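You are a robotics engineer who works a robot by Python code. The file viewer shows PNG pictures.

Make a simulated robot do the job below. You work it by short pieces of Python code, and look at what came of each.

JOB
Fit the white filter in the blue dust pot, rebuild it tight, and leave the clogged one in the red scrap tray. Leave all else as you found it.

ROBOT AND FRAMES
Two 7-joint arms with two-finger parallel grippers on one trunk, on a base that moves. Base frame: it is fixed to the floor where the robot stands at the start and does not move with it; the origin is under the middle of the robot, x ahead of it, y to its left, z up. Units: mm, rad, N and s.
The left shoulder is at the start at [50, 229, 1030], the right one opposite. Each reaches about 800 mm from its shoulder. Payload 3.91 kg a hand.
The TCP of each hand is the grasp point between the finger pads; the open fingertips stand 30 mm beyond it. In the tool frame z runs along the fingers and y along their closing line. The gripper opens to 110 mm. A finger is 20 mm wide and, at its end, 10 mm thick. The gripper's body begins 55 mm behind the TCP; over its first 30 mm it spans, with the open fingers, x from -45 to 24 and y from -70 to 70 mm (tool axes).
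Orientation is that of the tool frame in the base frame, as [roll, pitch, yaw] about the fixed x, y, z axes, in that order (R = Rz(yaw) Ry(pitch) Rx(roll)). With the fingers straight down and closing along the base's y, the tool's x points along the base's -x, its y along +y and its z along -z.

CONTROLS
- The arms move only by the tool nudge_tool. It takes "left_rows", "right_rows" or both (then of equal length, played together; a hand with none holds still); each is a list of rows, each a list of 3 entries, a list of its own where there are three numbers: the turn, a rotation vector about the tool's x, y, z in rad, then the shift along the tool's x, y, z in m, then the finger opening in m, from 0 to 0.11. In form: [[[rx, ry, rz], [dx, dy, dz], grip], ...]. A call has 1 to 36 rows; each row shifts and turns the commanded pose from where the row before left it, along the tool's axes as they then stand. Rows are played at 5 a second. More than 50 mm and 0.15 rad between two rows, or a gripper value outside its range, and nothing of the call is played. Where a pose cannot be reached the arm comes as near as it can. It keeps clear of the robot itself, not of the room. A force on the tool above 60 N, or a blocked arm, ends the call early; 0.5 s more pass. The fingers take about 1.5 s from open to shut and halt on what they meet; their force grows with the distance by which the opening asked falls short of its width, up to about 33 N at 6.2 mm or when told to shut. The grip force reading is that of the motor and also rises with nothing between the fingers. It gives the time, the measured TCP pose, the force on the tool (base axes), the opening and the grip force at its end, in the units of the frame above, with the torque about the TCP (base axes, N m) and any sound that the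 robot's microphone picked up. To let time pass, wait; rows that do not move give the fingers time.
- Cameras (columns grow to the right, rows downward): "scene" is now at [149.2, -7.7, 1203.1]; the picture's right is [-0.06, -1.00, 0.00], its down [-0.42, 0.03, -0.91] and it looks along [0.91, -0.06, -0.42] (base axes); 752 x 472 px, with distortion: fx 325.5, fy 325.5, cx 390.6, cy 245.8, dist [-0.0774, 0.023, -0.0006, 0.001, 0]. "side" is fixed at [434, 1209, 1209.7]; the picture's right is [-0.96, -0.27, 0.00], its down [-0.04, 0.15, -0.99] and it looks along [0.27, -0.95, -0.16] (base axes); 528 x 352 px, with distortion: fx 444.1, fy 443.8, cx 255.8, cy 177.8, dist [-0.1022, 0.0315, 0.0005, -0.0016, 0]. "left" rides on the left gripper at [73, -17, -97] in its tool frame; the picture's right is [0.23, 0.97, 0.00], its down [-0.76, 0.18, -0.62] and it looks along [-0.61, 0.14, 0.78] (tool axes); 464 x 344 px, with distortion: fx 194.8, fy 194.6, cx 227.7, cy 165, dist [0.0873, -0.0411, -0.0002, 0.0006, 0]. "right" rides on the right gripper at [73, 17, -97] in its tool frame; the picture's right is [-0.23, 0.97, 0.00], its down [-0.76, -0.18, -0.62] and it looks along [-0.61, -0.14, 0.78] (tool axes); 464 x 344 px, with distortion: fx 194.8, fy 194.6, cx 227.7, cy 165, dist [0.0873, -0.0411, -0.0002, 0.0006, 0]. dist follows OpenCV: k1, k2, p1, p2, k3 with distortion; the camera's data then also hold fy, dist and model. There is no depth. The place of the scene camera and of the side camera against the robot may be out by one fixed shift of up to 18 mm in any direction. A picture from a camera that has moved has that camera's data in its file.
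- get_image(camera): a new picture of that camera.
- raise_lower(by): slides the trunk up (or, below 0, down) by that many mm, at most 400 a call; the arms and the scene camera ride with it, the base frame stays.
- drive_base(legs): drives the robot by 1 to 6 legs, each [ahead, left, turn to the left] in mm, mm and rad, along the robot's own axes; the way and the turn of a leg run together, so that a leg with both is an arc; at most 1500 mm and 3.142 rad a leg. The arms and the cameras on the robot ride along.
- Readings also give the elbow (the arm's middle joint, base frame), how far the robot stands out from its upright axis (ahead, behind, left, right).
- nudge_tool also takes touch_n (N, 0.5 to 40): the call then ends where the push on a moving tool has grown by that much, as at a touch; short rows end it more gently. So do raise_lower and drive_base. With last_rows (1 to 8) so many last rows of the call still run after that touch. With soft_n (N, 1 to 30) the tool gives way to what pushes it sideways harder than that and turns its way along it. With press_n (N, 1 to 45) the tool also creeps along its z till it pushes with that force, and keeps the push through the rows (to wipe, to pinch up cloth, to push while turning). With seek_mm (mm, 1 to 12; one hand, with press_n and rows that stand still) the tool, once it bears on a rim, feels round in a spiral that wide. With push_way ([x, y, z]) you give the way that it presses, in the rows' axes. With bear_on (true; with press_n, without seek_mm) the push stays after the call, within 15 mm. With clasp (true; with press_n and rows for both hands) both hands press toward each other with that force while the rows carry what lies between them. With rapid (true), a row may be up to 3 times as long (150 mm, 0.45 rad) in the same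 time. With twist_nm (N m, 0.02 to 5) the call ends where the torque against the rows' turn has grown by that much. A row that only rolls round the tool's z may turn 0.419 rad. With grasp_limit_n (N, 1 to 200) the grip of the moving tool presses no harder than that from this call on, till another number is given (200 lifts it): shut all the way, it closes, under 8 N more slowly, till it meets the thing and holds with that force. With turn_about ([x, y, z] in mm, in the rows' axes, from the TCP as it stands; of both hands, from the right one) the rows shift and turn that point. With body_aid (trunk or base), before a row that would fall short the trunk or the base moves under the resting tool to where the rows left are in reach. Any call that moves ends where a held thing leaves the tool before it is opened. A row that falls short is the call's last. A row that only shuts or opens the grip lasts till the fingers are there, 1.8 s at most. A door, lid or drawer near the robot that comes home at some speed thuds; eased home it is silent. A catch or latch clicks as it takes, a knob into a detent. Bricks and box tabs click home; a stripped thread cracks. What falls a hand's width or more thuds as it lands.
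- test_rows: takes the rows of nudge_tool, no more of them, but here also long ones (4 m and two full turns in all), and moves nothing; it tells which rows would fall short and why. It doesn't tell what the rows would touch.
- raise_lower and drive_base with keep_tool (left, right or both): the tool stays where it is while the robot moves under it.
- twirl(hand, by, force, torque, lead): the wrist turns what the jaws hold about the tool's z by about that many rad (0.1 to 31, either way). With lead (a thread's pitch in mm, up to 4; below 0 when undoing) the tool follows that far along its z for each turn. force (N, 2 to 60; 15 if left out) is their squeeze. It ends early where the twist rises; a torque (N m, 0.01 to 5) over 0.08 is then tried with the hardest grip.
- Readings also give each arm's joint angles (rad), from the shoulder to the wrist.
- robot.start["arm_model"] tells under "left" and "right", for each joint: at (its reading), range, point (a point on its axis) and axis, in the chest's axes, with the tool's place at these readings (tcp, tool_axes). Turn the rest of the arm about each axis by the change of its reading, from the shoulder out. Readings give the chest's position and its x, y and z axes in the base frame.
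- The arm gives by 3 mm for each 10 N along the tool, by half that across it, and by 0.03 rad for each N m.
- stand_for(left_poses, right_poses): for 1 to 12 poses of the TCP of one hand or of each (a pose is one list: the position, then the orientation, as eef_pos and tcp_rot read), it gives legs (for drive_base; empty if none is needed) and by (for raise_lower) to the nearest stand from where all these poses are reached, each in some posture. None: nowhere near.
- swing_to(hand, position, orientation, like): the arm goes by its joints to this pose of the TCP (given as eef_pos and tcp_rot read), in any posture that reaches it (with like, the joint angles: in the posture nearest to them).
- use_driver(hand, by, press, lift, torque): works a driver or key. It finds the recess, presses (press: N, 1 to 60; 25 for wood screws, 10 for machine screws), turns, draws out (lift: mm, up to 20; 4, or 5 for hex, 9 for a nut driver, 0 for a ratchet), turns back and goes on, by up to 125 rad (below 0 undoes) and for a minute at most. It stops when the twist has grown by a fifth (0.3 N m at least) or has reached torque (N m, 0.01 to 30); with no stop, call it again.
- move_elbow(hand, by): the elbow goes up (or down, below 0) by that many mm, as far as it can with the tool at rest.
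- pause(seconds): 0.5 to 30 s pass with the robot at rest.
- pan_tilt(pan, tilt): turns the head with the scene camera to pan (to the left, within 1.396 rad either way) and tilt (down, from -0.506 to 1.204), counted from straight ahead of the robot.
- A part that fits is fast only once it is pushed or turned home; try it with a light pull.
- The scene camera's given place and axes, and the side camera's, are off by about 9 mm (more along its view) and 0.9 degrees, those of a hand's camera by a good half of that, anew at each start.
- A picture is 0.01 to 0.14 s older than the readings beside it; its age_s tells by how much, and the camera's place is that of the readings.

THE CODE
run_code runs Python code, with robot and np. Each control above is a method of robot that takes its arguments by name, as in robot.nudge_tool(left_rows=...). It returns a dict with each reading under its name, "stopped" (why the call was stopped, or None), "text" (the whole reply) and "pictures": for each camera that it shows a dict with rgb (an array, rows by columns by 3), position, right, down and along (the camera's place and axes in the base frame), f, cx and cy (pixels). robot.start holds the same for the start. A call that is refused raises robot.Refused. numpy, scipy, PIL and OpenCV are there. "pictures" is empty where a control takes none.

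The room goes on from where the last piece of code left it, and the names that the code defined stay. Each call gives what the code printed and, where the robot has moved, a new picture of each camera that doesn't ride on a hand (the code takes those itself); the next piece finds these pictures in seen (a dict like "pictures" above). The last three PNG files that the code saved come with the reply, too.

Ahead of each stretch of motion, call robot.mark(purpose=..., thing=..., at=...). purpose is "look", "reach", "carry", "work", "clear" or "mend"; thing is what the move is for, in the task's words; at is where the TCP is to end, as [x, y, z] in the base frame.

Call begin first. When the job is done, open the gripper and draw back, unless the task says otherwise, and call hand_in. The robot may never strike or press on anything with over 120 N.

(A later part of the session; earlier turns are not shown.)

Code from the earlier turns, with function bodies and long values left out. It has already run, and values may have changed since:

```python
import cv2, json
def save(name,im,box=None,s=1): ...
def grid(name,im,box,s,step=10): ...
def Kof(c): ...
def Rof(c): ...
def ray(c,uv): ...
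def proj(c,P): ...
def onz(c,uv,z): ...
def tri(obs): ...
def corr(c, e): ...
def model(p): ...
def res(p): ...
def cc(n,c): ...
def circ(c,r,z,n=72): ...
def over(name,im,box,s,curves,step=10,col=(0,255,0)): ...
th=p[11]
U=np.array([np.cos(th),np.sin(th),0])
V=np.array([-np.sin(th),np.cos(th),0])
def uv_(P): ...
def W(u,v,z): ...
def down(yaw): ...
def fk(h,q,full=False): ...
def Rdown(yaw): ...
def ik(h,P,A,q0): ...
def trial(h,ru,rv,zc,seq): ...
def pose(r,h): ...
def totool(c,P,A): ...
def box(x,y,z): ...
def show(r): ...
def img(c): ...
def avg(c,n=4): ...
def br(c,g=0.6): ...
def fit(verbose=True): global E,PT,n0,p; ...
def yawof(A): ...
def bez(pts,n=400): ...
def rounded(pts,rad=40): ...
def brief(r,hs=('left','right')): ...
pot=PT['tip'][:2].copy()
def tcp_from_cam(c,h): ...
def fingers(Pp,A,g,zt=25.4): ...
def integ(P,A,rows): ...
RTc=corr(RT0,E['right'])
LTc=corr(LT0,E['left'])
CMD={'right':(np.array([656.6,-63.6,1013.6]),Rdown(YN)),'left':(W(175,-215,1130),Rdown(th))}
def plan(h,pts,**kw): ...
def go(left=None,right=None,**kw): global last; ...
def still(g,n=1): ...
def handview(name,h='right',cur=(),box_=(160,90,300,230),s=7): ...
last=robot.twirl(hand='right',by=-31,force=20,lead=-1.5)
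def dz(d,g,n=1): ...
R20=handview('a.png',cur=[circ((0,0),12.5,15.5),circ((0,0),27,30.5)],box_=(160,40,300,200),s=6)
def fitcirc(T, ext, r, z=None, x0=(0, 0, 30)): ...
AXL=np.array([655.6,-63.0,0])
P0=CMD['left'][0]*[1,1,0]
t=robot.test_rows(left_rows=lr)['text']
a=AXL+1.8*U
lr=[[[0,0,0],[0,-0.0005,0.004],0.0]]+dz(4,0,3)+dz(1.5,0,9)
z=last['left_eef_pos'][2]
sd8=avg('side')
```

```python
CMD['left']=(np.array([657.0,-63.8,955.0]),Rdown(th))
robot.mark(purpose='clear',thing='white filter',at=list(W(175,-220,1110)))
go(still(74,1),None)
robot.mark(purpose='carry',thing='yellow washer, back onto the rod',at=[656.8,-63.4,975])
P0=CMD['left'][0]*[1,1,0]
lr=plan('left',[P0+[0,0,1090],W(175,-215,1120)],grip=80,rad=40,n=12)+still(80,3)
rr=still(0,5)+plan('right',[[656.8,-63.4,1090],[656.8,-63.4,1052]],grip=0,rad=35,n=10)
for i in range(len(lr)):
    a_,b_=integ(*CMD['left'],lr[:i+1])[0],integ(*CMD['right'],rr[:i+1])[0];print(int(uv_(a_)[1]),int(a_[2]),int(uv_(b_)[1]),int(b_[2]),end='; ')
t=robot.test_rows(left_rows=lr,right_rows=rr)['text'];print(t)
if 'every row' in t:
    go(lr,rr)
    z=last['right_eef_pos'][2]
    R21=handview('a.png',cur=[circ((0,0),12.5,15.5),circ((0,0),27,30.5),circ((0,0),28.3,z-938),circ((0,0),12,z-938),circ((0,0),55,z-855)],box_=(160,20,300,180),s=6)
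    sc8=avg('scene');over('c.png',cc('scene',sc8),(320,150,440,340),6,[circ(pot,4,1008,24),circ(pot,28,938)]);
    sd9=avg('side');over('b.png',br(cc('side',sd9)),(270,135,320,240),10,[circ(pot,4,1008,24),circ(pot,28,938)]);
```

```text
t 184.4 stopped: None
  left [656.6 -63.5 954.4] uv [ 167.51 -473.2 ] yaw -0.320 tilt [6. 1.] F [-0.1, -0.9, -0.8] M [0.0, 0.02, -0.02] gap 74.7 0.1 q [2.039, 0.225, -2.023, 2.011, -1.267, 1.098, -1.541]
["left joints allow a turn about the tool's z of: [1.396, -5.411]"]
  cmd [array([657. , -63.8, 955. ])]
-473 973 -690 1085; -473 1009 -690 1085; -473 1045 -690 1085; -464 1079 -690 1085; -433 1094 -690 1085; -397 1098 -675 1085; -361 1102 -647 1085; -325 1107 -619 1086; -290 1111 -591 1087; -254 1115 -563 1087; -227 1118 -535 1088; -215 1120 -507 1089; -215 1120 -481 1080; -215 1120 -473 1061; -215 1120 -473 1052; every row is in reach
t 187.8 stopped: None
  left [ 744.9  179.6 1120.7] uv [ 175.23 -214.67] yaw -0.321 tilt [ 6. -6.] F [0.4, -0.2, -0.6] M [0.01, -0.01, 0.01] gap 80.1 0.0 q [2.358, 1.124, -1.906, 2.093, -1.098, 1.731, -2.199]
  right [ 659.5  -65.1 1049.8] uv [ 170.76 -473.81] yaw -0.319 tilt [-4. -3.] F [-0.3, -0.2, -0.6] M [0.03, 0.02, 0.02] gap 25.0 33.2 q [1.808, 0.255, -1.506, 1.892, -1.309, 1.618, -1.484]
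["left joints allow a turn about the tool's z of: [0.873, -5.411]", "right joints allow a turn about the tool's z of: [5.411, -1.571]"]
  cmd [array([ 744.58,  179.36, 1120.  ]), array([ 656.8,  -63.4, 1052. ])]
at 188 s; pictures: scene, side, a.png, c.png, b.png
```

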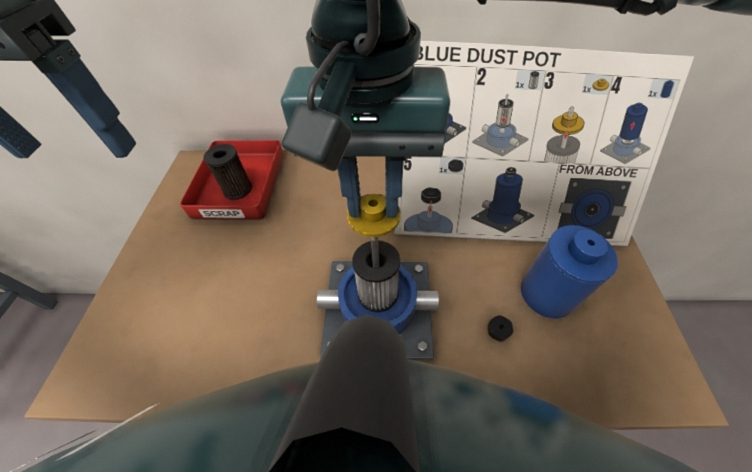

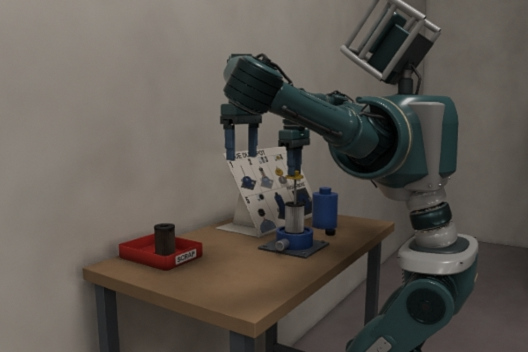

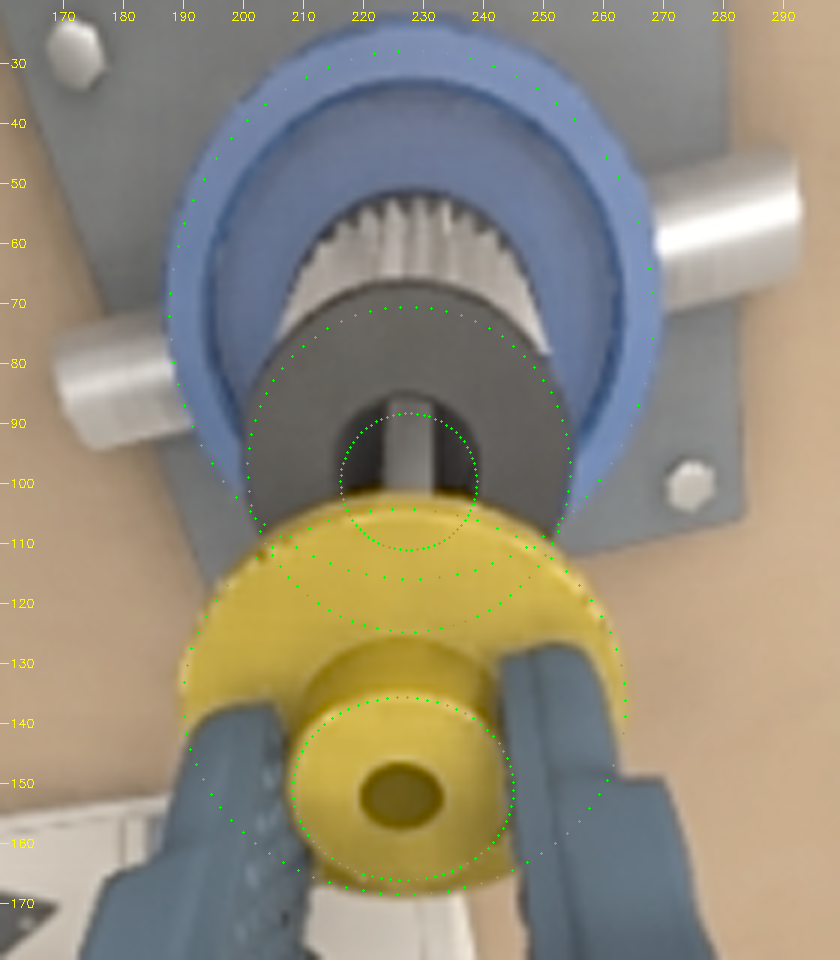

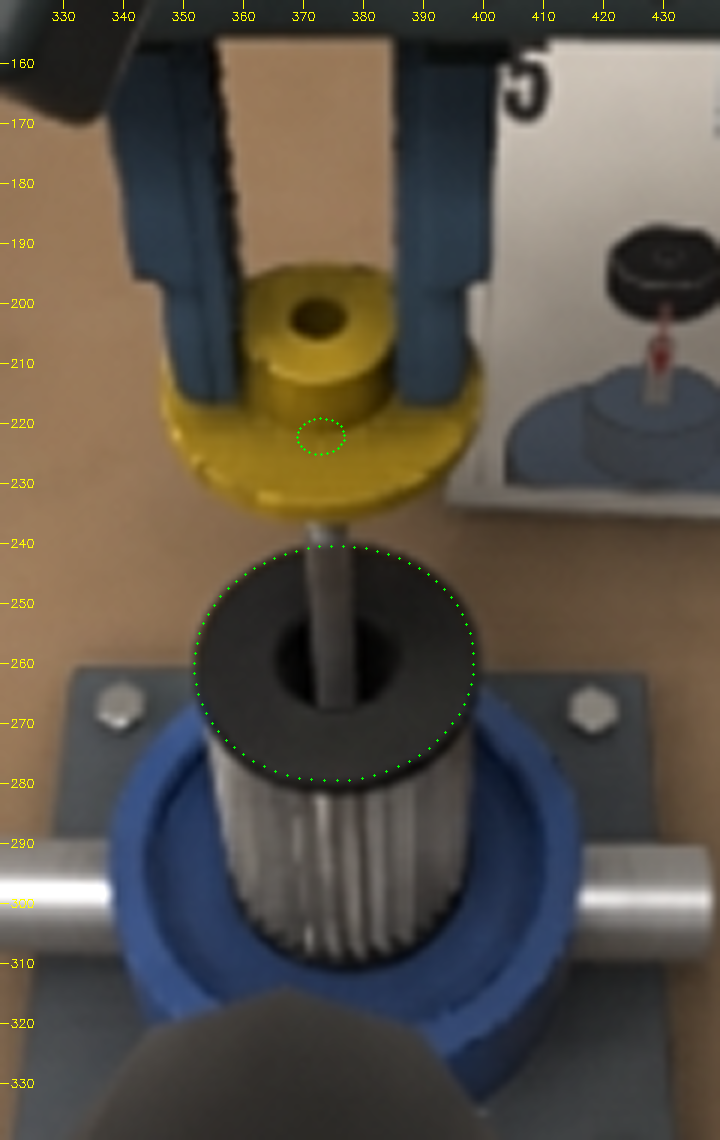

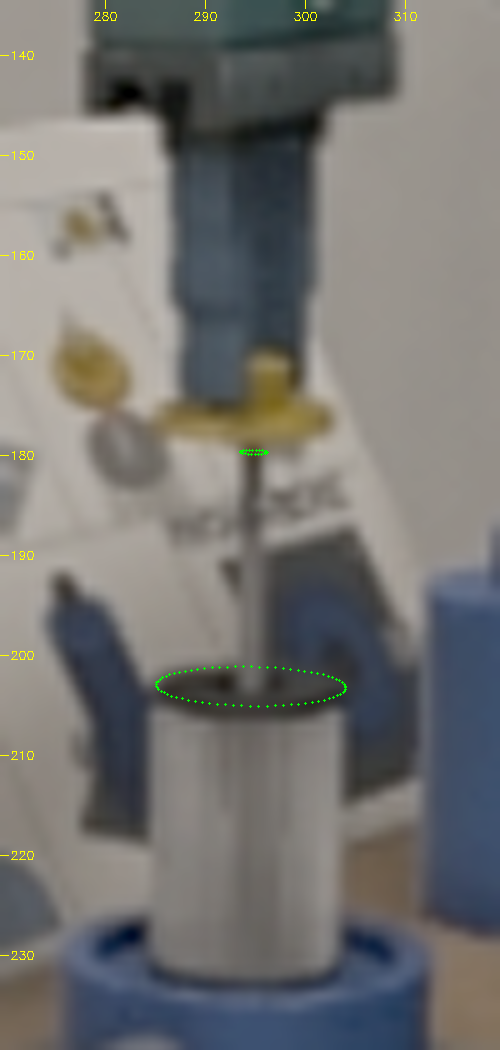

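```python
def edgefit(im,T,items,x0,zs_free=False,R=2.5):
    # items: (radius, z in tool, angle range, sign of radial brightness step); fits the common x,y of the circles
    g=cv2.GaussianBlur(im['rgb'].astype(np.float32).mean(2),(0,0),0.6)
    from scipy.ndimage import map_coordinates
    def score(q):
        s=0
        for r_,z_,(a0,a1),sg in items:
            t=np.radians(np.linspace(a0,a1,80))
            f=lambda rr_: map_coordinates(g,proj(T,np.c_[q[0]+rr_*np.cos(t),q[1]+rr_*np.sin(t),np.full(80,z_)])[:,::-1].T,order=1)
            d=f(r_+.6)-f(r_-.6);s+=np.mean(np.abs(d) if sg==0 else sg*d)
        return s
    best=max(((score((x,y)),x,y) for x in np.arange(x0[0]-R,x0[0]+R+.01,.2) for y in np.arange(x0[1]-R,x0[1]+R+.01,.2)))
    return np.round(best,2)
for nm,im,zz,x0 in [('R20',R20,1074,0),('R21',R21,1050,3)]:
    print(nm,[edgefit(im,RTc,[(r_,zz-938,(-110,110),1)],(x0,0)) for r_ in (11.5,12)])
tg=CMD['right'][0]-3.2*U+0.2*V+[0,0,-2]
go(None,plan('right',[tg],grip=0,n=2))
z=last['right_eef_pos'][2]
R22=handview('a.png',cur=[circ((0,0),12.5,15.5),circ((0,0),27,30.5),circ((0,0),28.3,z-938),circ((0,0),12,z-938),circ((0,0),55,z-855)],box_=(160,20,300,180),s=6)
print([edgefit(R22,RTc,[(r_,1048-938,(-80,80),1)],(0,0)) for r_ in (11.5,12)])
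sc8=avg('scene');over('c.png',cc('scene',sc8),(340,180,410,290),10,[circ(pot,4,1008,24),circ(pot,28,938)]);
sd9=avg('side');over('b.png',br(cc('side',sd9)),(275,160,315,215),16,[circ(pot,4,1008,24),circ(pot,28,938)]);
```

```text
R20 [array([13.29,  0.7 , -0.9 ]), array([13.93,  0.1 , -0.9 ])]
R21 [array([11.11,  4.1 ,  0.9 ]), array([12.19,  3.7 ,  0.7 ])]
t 188.4 stopped: None
  right [ 656.6  -64.1 1046.4] uv [ 167.7  -473.77] yaw -0.319 tilt [-3. -4.] F [0.1, -0.1, -0.2] M [-0.03, 0.0, -0.06] gap 25.0 33.4 q [1.806, 0.257, -1.508, 1.909, -1.312, 1.613, -1.47]
["right joints allow a turn about the tool's z of: [5.411, -1.571]"]
  cmd [array([ 653.82,  -62.21, 1050.  ])]
[array([11.66,  0.3 ,  0.9 ]), array([11.71, -0.3 ,  0.9 ])]
at 188 s; pictures: scene, side, a.png, c.png, b.png
```

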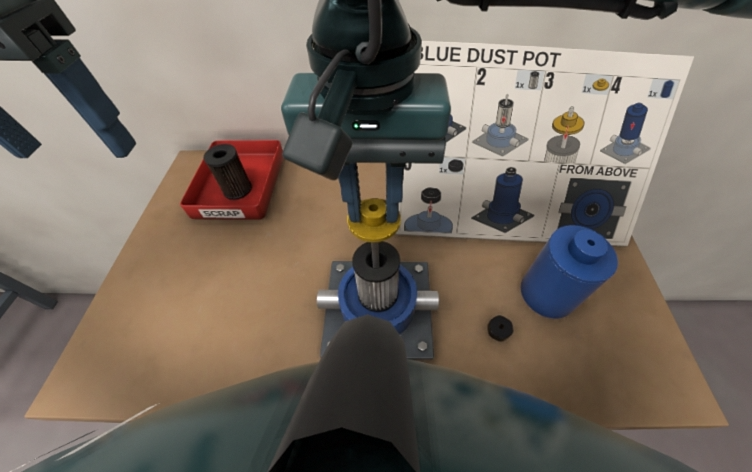

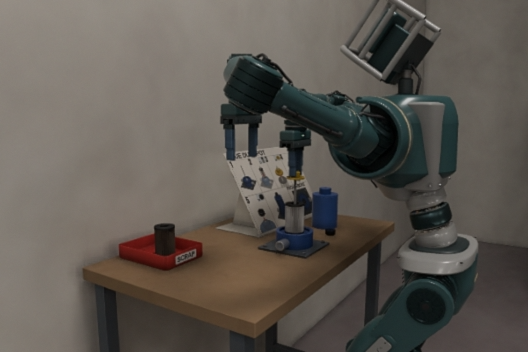

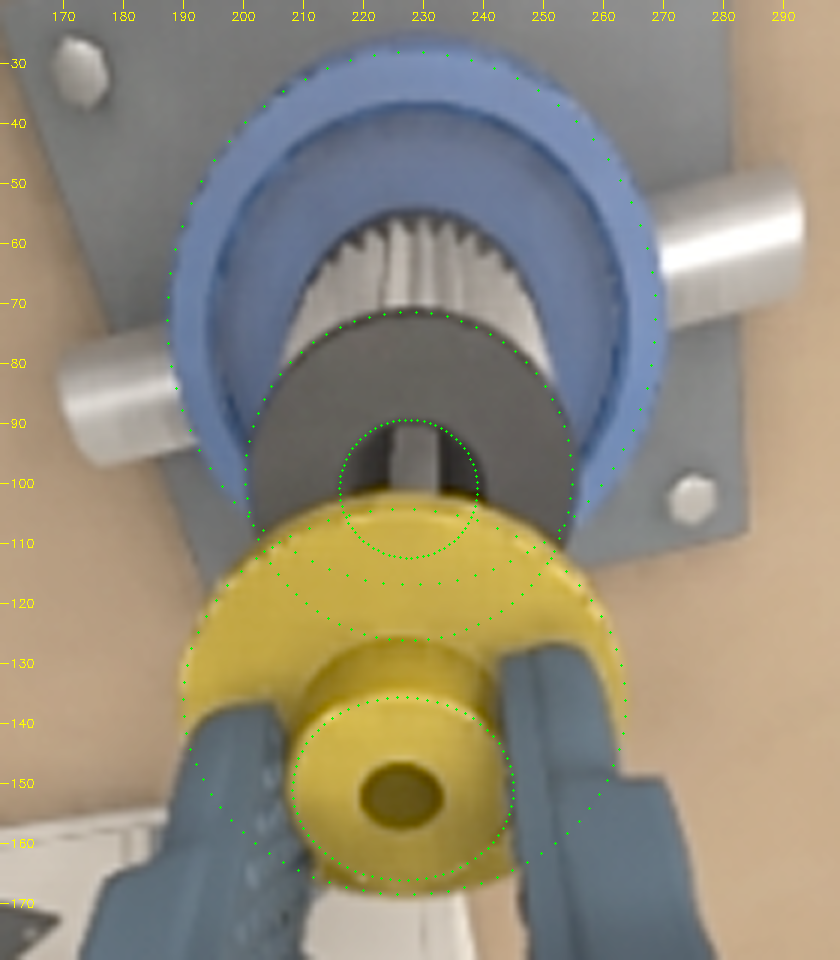

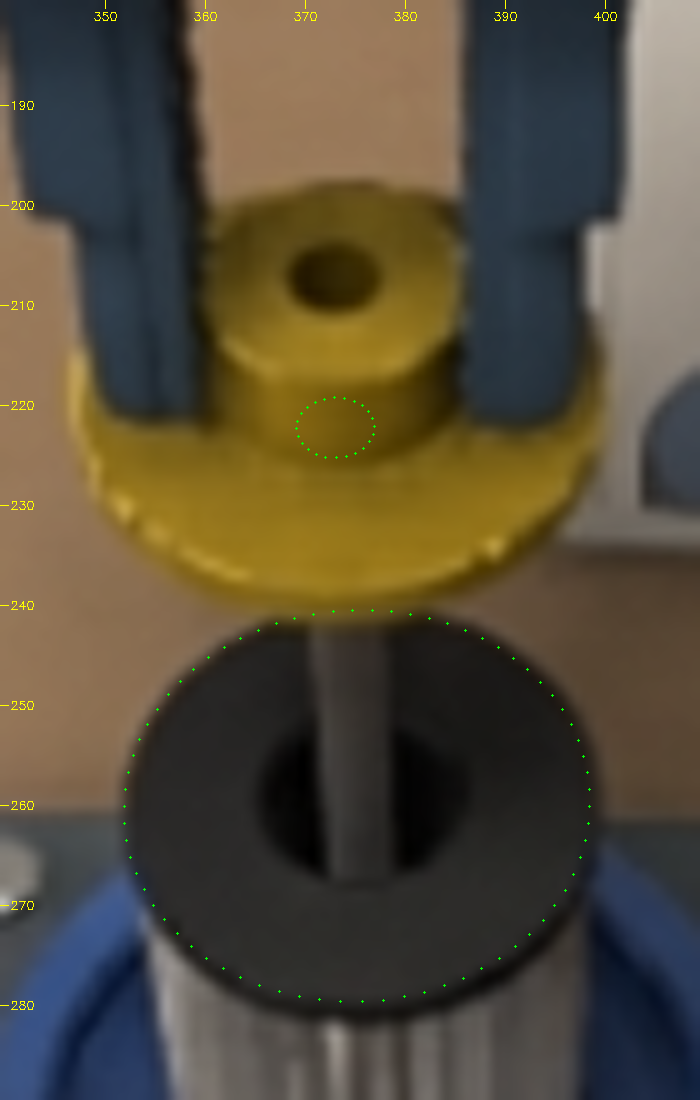

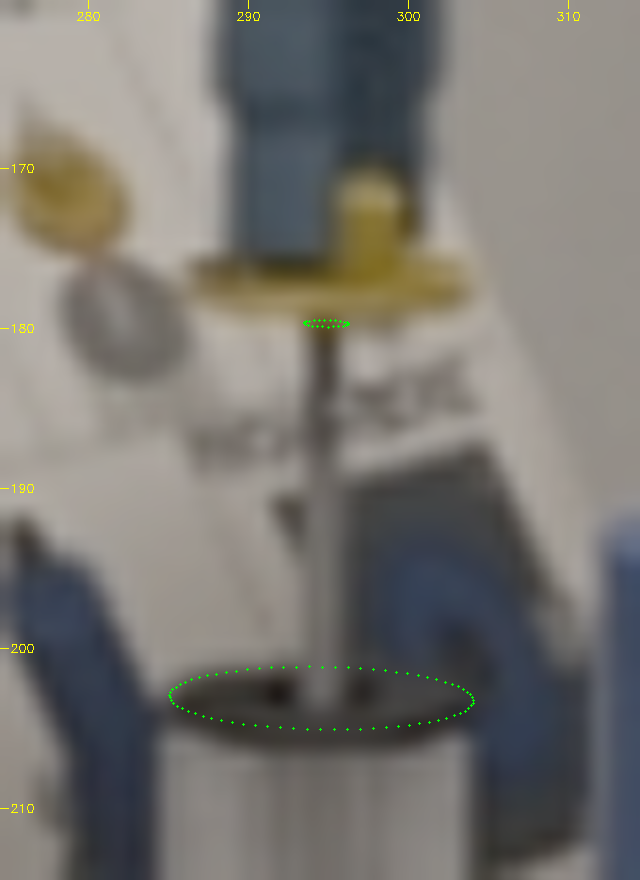

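```python
robot.mark(purpose='work',thing='yellow washer, down the rod onto the white filter',at=[656.5,-63.4,975])
rr=[[[0,0,0],[0,0.0008,0.0005],0.0]]+dz(2,0,6)+dz(5,0,11)+dz(1.5,0,6)
go(None,rr,touch_n=5)
z=last['right_eef_pos'][2]
R23=handview('a.png',cur=[circ((0,0),12.5,15.5),circ((0,0),27,30.5),circ((0,0),28.3,z-938),circ((0,0),4,z-1008,24)],box_=(160,70,300,230),s=6)
```

```text
t 193.9 stopped: stopped in row 24 (right hand): the force on the tool changed by as much as was asked; the commanded pose now lies on the row's line, as far along as the tool got
  right [655.7 -63.4 974. ] uv [ 166.62 -473.39] yaw -0.319 tilt [-4. -3.] F [1.5, 0.1, 0.9] M [0.0, -0.01, 0.03] gap 25.0 33.0 q [1.705, 0.253, -1.639, 1.95, -1.459, 1.494, -1.447]
["right joints allow a turn about the tool's z of: [5.236, -1.571]", "stopped in row 24 (right hand): the force on the tool changed by as much as was asked; the commanded pose now lies on the row's line, as far along as the tool got"]
  cmd [array([655.7, -63.4, 974. ])]
at 194 s; pictures: scene, side, a.png
```

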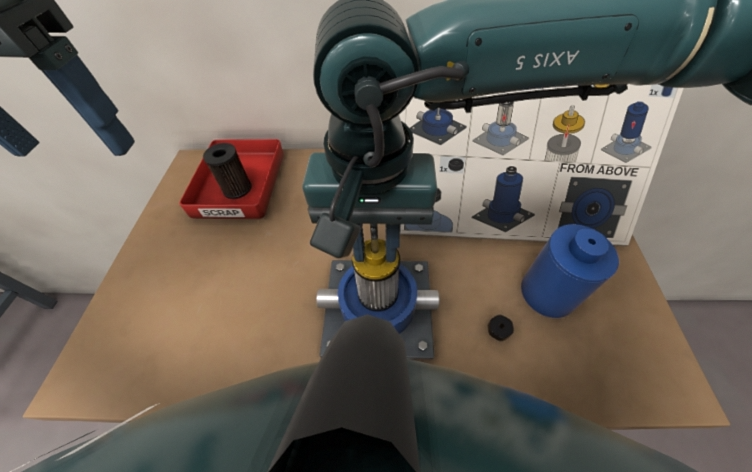

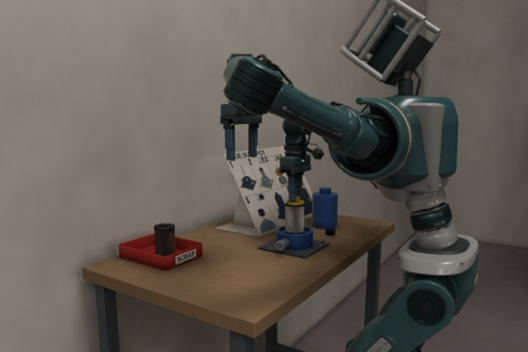

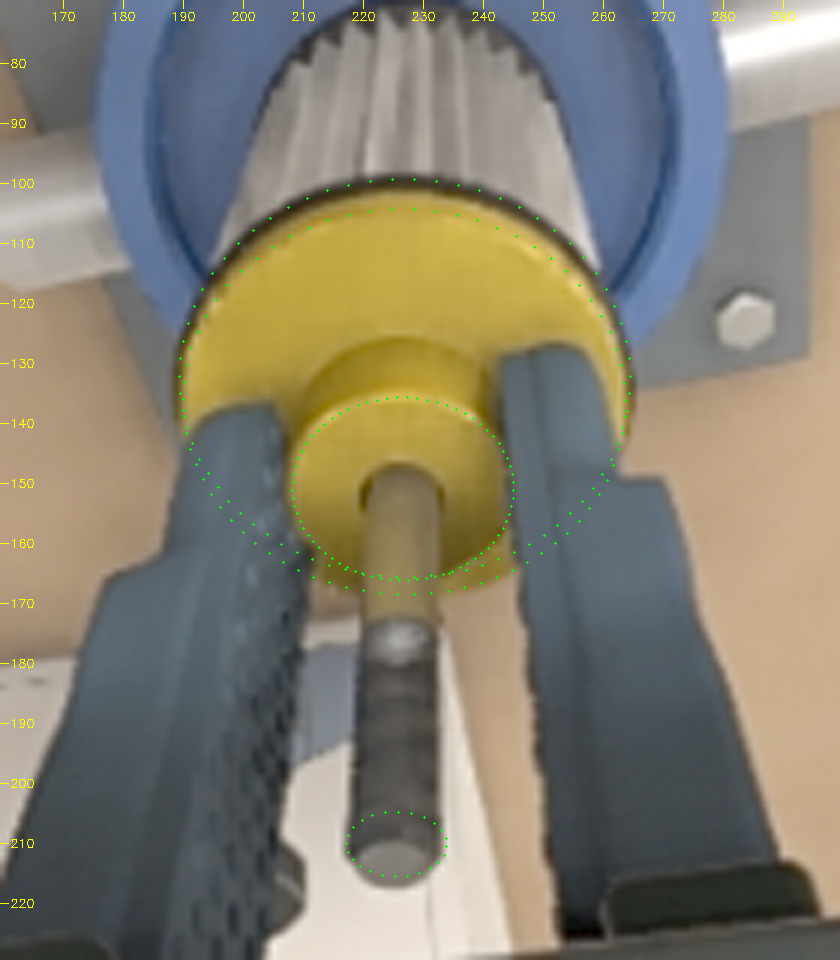

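```python
CMD['right']=(np.array([655.7,-63.6,974.2]),Rdown(th))
robot.mark(purpose='clear',thing='yellow washer',at=[655.7,-63.6,1060])
go(None,still(42,1))
CV=np.array([596.8,-331.7,0])
robot.mark(purpose='reach',thing='blue cover',at=list(CV+[0,0,923]))
P0=CMD['right'][0]*[1,1,0]
rr=plan('right',[P0+[0,0,1085],CV+[0,0,1040],CV+[0,0,965]],grip=108,rad=[35,55],gw=(0.2,0.7),step=38)
for i in range(len(rr)):
    q=integ(*CMD['right'],rr[:i+1])[0];print(uv_(q),q[2].round(),round(rr[i][2]*1000),end='; ')
t=robot.test_rows(right_rows=rr)['text'];print(len(rr),t)
if 'every row' in t:
    go(None,rr)
    z=last['right_eef_pos'][2]
    R24=handview('a.png',cur=[circ((0,0),20.5,z-940),circ((0,0),4.75,z-940,24),circ((0,0),45,z-922)],box_=(140,40,320,220),s=6)
```

```text
t 194.5 stopped: None
  right [653.7 -62.2 973.3] uv [ 164.35 -472.87] yaw -0.319 tilt [-4. -3.] F [0.3, -0.4, -0.3] M [0.02, -0.01, -0.01] gap 42.0 0.1 q [1.705, 0.253, -1.639, 1.953, -1.459, 1.494, -1.443]
["right joints allow a turn about the tool's z of: [5.236, -1.571]"]
  cmd [array([655.7, -63.6, 974.2])]
[ 166.69 -473.58] 993.0 42; [ 166.69 -473.58] 1030.0 42; [ 166.98 -476.43] 1067.0 44; [ 170.22 -507.99] 1079.0 55; [ 173.96 -544.48] 1073.0 67; [ 177.71 -580.98] 1067.0 78; [ 181.46 -617.47] 1061.0 90; [ 185.2  -653.97] 1055.0 101; [ 188.95 -690.47] 1049.0 108; [ 192.47 -724.75] 1036.0 108; [ 194.48 -744.34] 1006.0 108; [ 194.72 -746.63] 978.0 108; [ 194.72 -746.63] 965.0 108; 13 every row is in reach
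t 197.5 stopped: None
  right [ 595.5 -332.7  966.6] uv [ 193.8  -747.99] yaw -0.317 tilt [-5. -2.] F [-0.7, 0.5, -1.0] M [0.0, -0.01, 0.02] gap 108.0 0.1 q [1.595, 1.171, -1.553, 2.192, -1.539, 1.602, -2.115]
["right joints allow a turn about the tool's z of: [5.061, -0.873]"]
  cmd [array([ 596.8, -331.7,  965. ])]
at 198 s; pictures: scene, side, a.png
```

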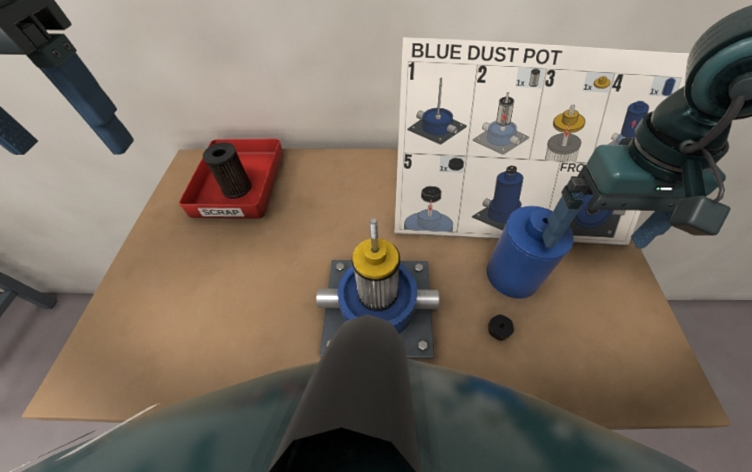

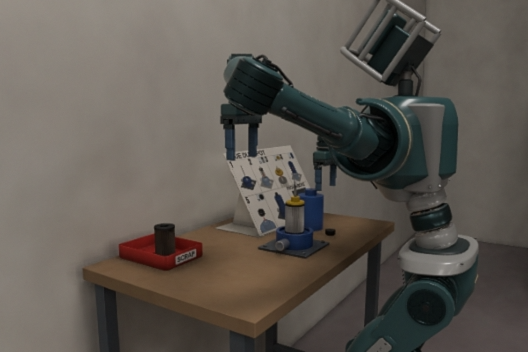

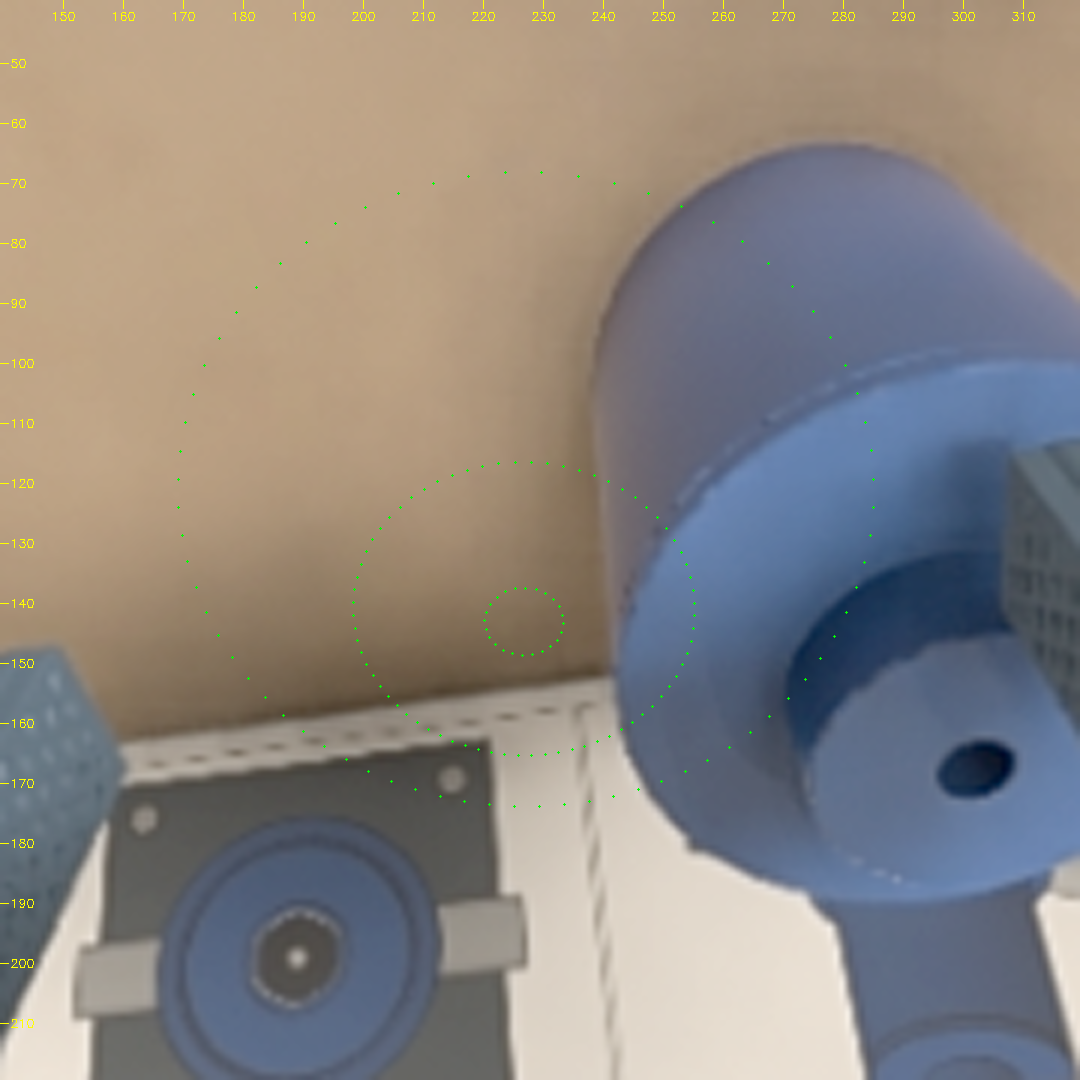

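```python
print(last['text'])
sc9=avg('scene');sd10=avg('side');R25=avg('right')
print(np.abs(R25['rgb'].astype(int)-R24['rgb']).mean())
z=966
q=onz(RTc,(302.2,167.5),z-940.5);Pp,A=pose(last,'right');print(q,Pp+A@q,uv_(Pp+A@q))
c=Pp+A@q
o=dict(RTc);o['rgb']=br(R25)['rgb']
over('a.png',o,(200,40,400,230),5,[circ(q,20.5,z-940.5),circ(q,45,z-922.5),circ(q,45,z-803.5)])
cur=[circ(c,20.5,940.5),circ(c,45,922.5),circ(c,45,803.5)]
over('b.png',cc('scene',sc9),(440,150,700,360),4,cur,20)
over('c.png',br(cc('side',sd10)),(270,140,360,250),9,cur);
```

```text
time: 197.5
left_eef_pos: [744.8, 179.5, 1120.8]
left_tcp_rot: [-3.138, 0.007, 2.821]
left_contact_force: [-0.6, 0.2, -0.3]
left_moment: [-0.03, 0.0, 0.0]
left_finger_gap: 80.1
left_grip_force: 0.1
left_joint angles: [2.363, 1.121, -1.902, 2.086, -1.091, 1.738, -2.199]
left_elbow: [634.8, 454.5, 1249.9]
right_eef_pos: [595.5, -332.7, 966.6]
right_tcp_rot: [-3.138, -0.004, 2.825]
right_contact_force: [-0.7, 0.5, -1.0]
right_moment: [0.0, -0.01, 0.02]
right_finger_gap: 108.0
right_grip_force: 0.1
right_joint angles: [1.595, 1.171, -1.553, 2.192, -1.539, 1.602, -2.115]
right_elbow: [356.7, -512.7, 1149.7]
right joints allow a turn about the tool's z of: [5.061, -0.873]
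trunk travel left (down, up): [-366.0, 137.0]
robot x, y, heading: [331.8, 28.2, -0.308]
stands out: [410.0, 295.0, 567.0, 568.0]
chest position: [333.1, 29.0, 1144.1]
chest axes: [[0.9519, -0.3065, 0.0], [0.3065, 0.9519, 0.0], [0.0, 0.0, 1.0]]
head pan, tilt: [0.002, 0.949]
1.6259501971398023
[-33.77  52.46  25.5 ] [ 643.8  -293.41  940.78] [ 227.36 -695.55]
at 198 s; pictures: a.png, b.png, c.png
```

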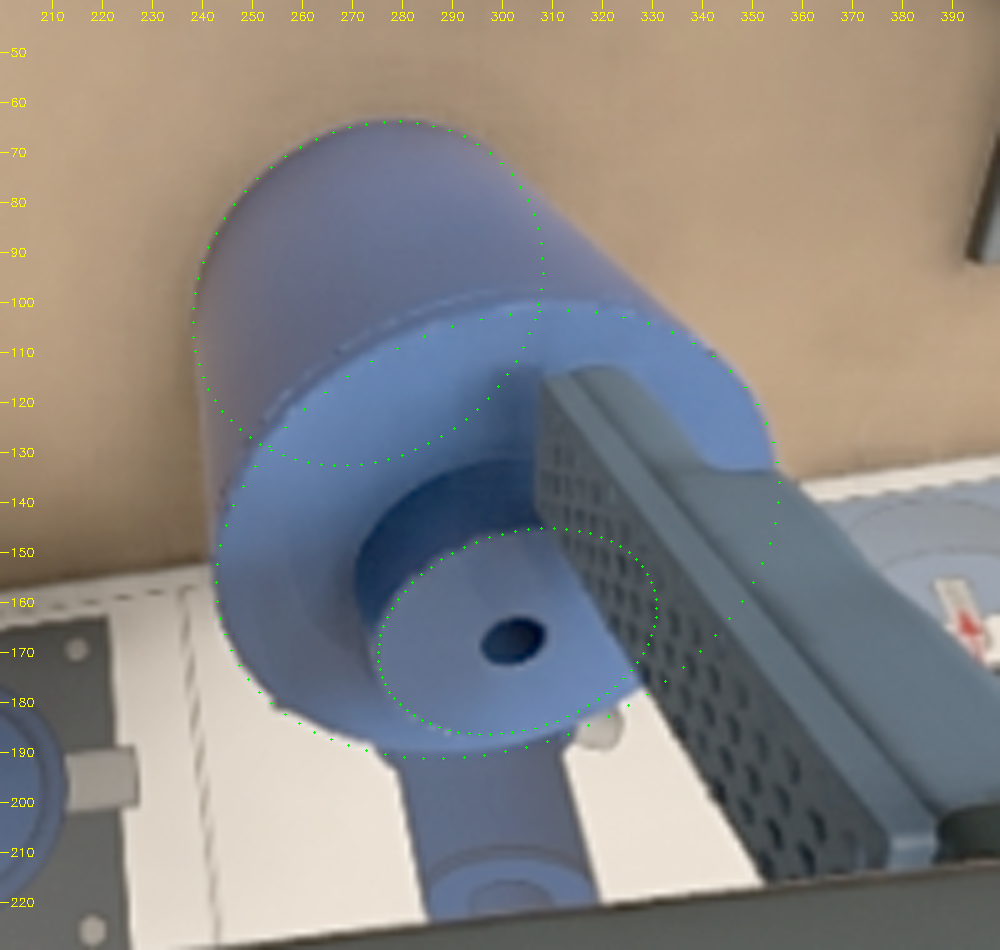

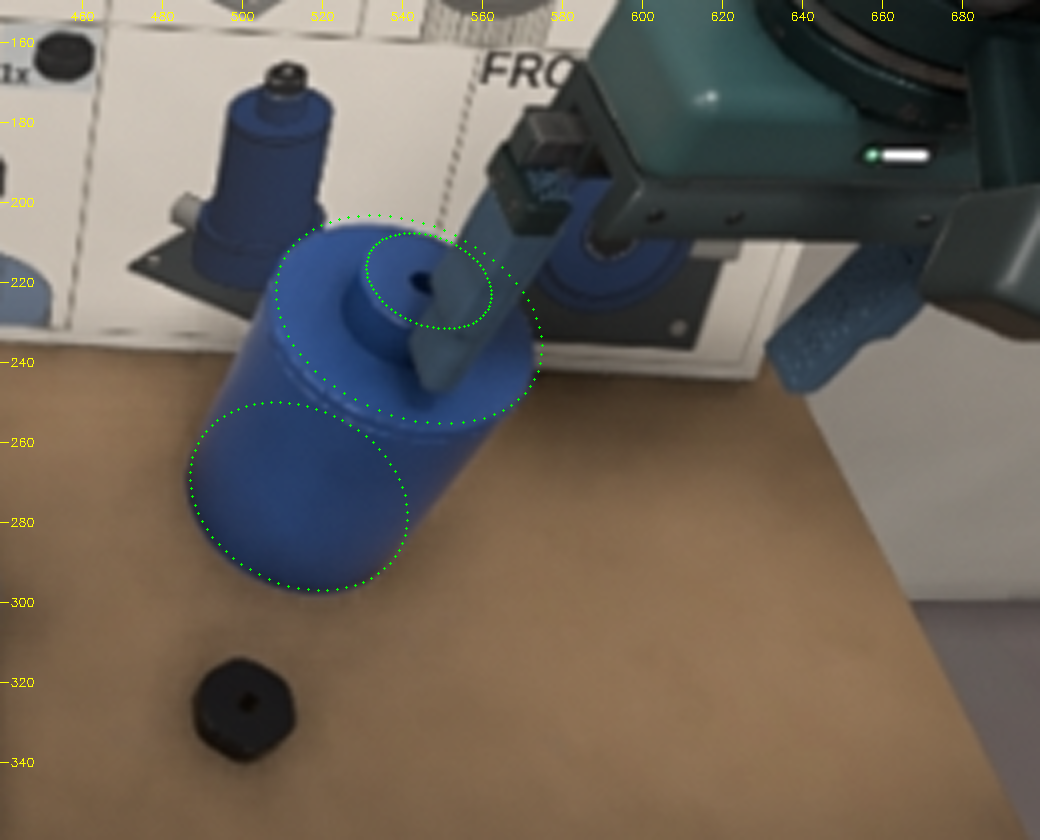

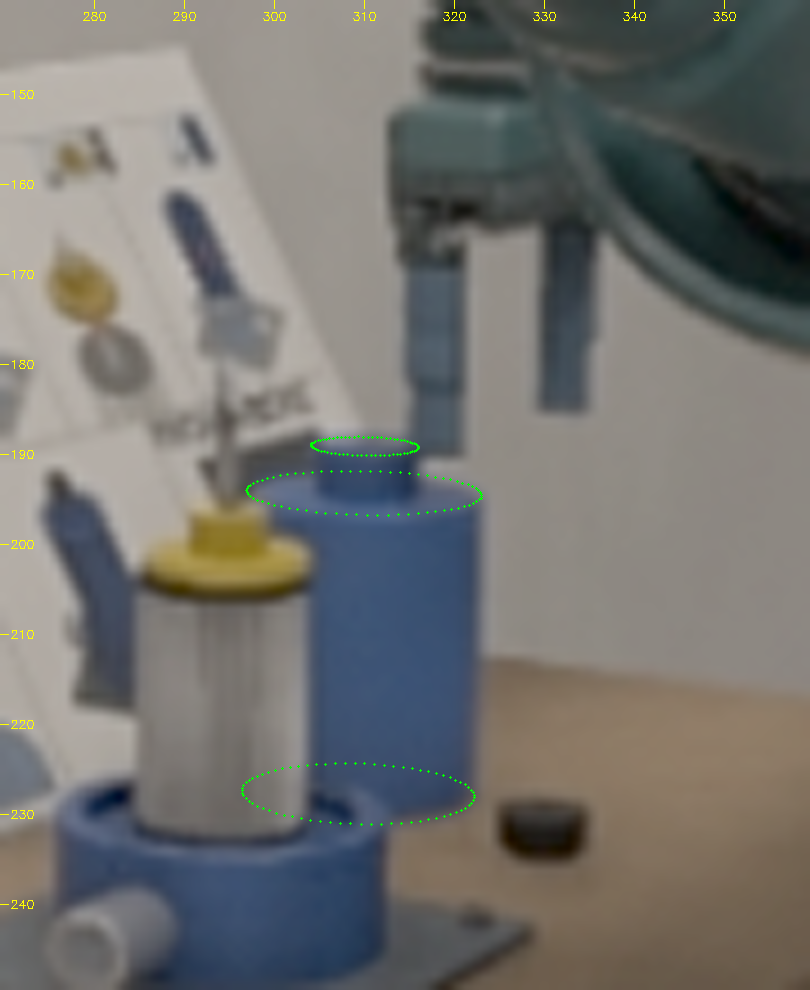

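```python
P0=CMD['right'][0];d=CMD['right'][1]@[q[0],q[1],0]
robot.mark(purpose='mend',thing='blue cover, at its new place',at=list((P0+d)*[1,1,0]+[0,0,923]))
rr=plan('right',[P0+[0,0,16],P0+d+[0,0,16],P0+d+[0,0,-6]],grip=108,rad=[9,14],n=7)
t=robot.test_rows(right_rows=rr)['text'];print(len(rr),t)
if 'every row' in t:
    go(None,rr)
    z=last['right_eef_pos'][2]
    R26=handview('a.png',cur=[circ((0,0),20.5,z-940.5),circ((0,0),4.75,z-940.5,24),circ((0,0),45,z-922.5)],box_=(140,40,320,220),s=6)
```

```text
7 every row is in reach
t 199.3 stopped: None
  right [ 643.8 -291.6  959.5] uv [ 226.79 -693.83] yaw -0.317 tilt [-5. -2.] F [0.5, 0.6, -0.5] M [0.01, 0.01, -0.02] gap 108.0 0.1 q [1.59, 0.949, -1.588, 2.066, -1.56, 1.569, -2.019]
["right joints allow a turn about the tool's z of: [4.887, -0.873]"]
  cmd [array([ 645.31, -292.45,  959.  ])]
at 199 s; pictures: scene, side, a.png
```

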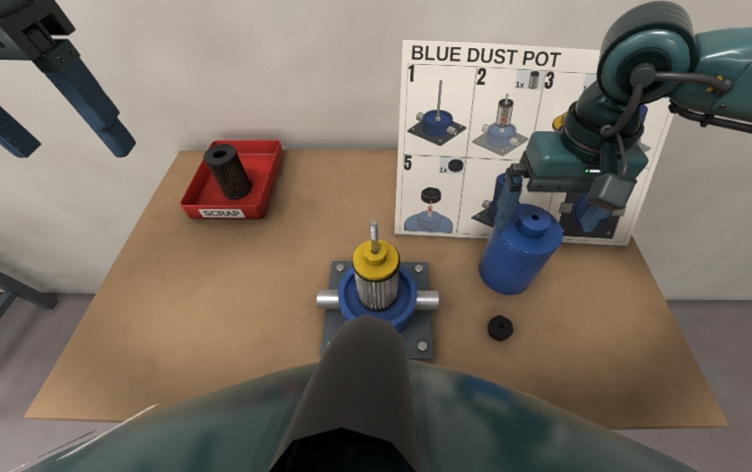

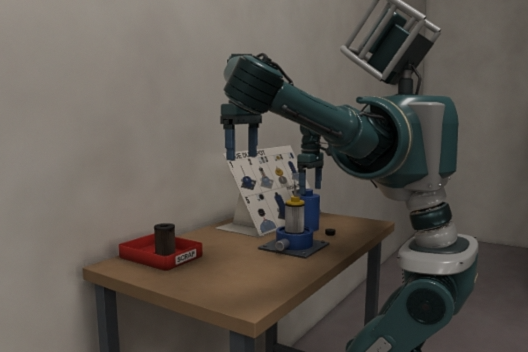

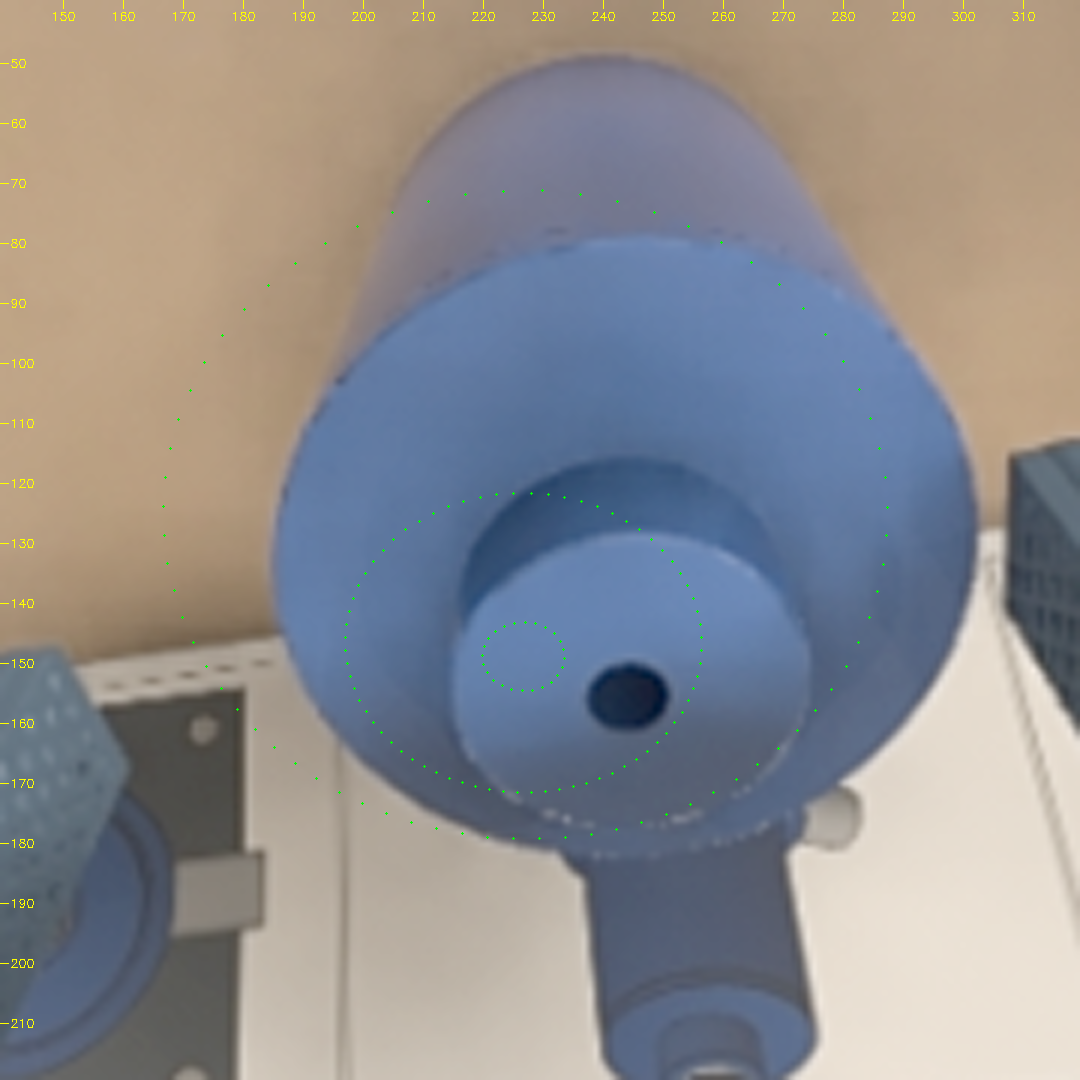

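```python
q1=onz(RTc,(244.1,155.6),18.5);print(q1)
last=robot.pause(seconds=1.0);brief(last,['right'])
R27=handview('a.png',cur=[circ(q1,20.5,18.5),circ(q1,4.75,18.5,24),circ(q1,45,36.5)],box_=(140,40,320,220),s=6)
print(np.abs(R27['rgb'].astype(int)-R26['rgb']).mean())
```

```text
[-7.73 10.84 18.5 ]
t 200.3 stopped: None
  right [ 643.7 -291.9  959.6] uv [ 226.79 -694.15] yaw -0.317 tilt [-5. -2.] F [0.4, -0.1, -0.5] M [0.01, 0.01, 0.02] gap 108.0 0.1 q [1.59, 0.951, -1.587, 2.068, -1.56, 1.569, -2.019]
2.061426590483828
at 200 s; pictures: scene, side, a.png
```

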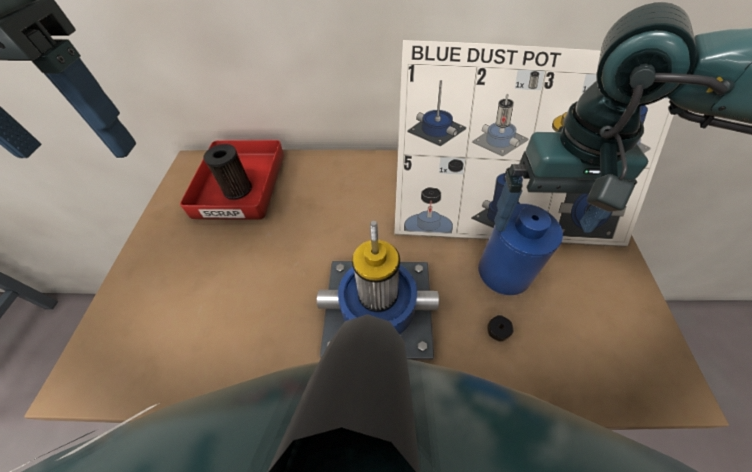

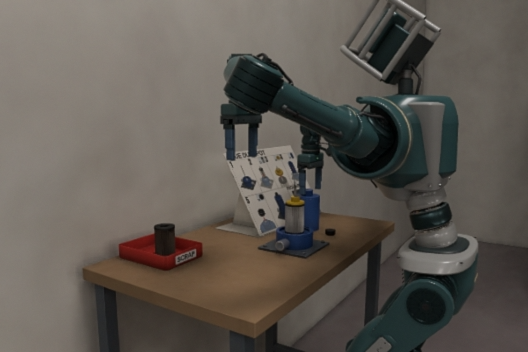

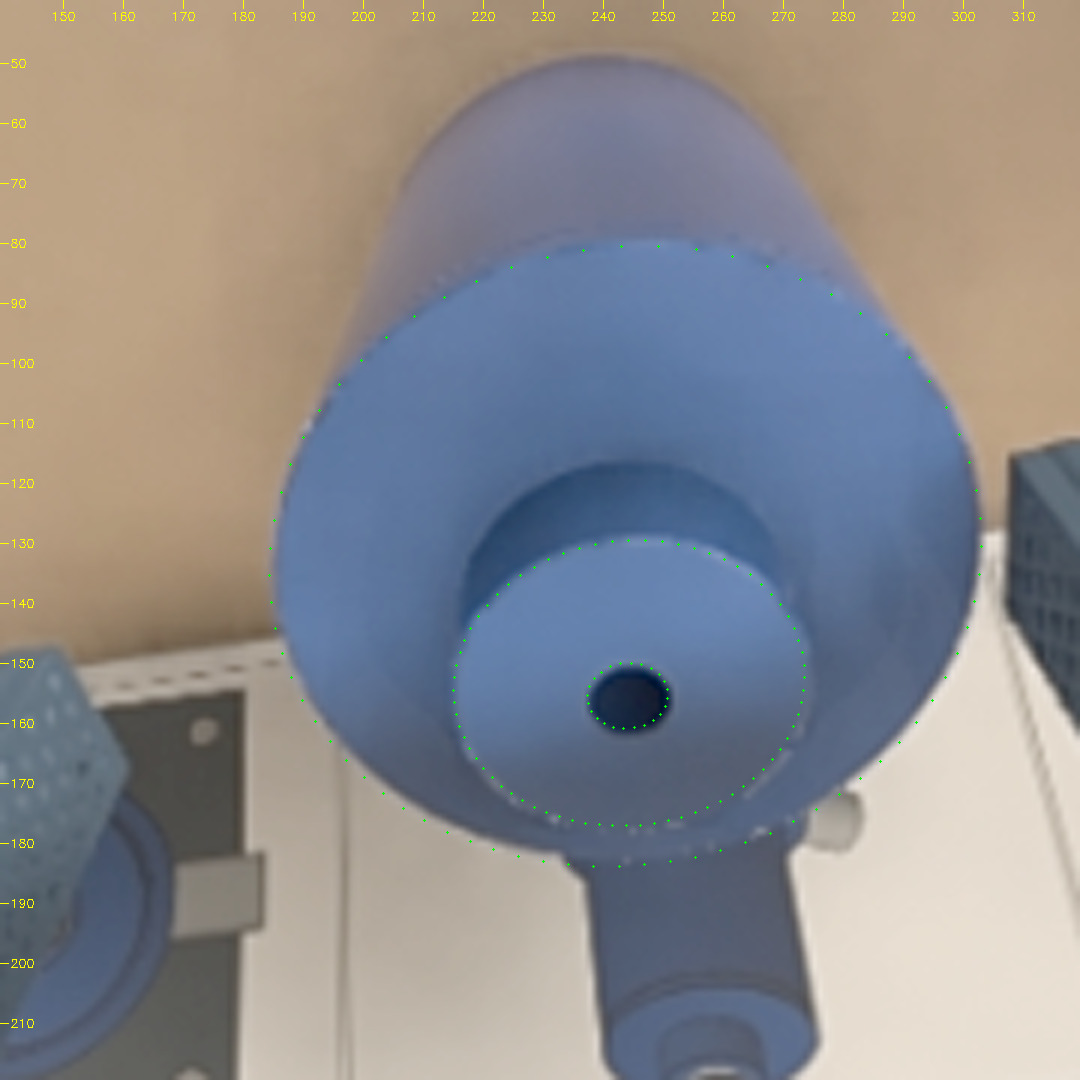

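```python
P0=CMD['right'][0];d=CMD['right'][1]@[-7.8,11.0,0]
robot.mark(purpose='reach',thing='blue cover',at=list((P0+d)*[1,1,0]+[0,0,923]))
rr=plan('right',[P0+d+[0,0,-1],(P0+d)*[1,1,0]+[0,0,922.5]],grip=104,rad=8,n=6,gw=(0.5,1))
go(None,rr,touch_n=6)
R28=handview('a.png',cur=[circ((0,0),20.5,-17.5),circ((0,0),4.75,-17.5,24),circ((0,0),45,1)],box_=(120,50,340,250),s=5)
```

```text
t 202.8 stopped: None
  right [ 655.  -283.8  922.2] uv [ 234.99 -682.92] yaw -0.317 tilt [-5. -2.] F [0.2, -0.2, 0.5] M [0.01, 0.03, 0.0] gap 103.7 0.0 q [1.515, 0.899, -1.623, 2.021, -1.642, 1.503, -2.011]
["right joints allow a turn about the tool's z of: [4.887, -0.873]"]
  cmd [array([ 656.16, -284.45,  922.5 ])]
at 203 s; pictures: scene, side, a.png
```

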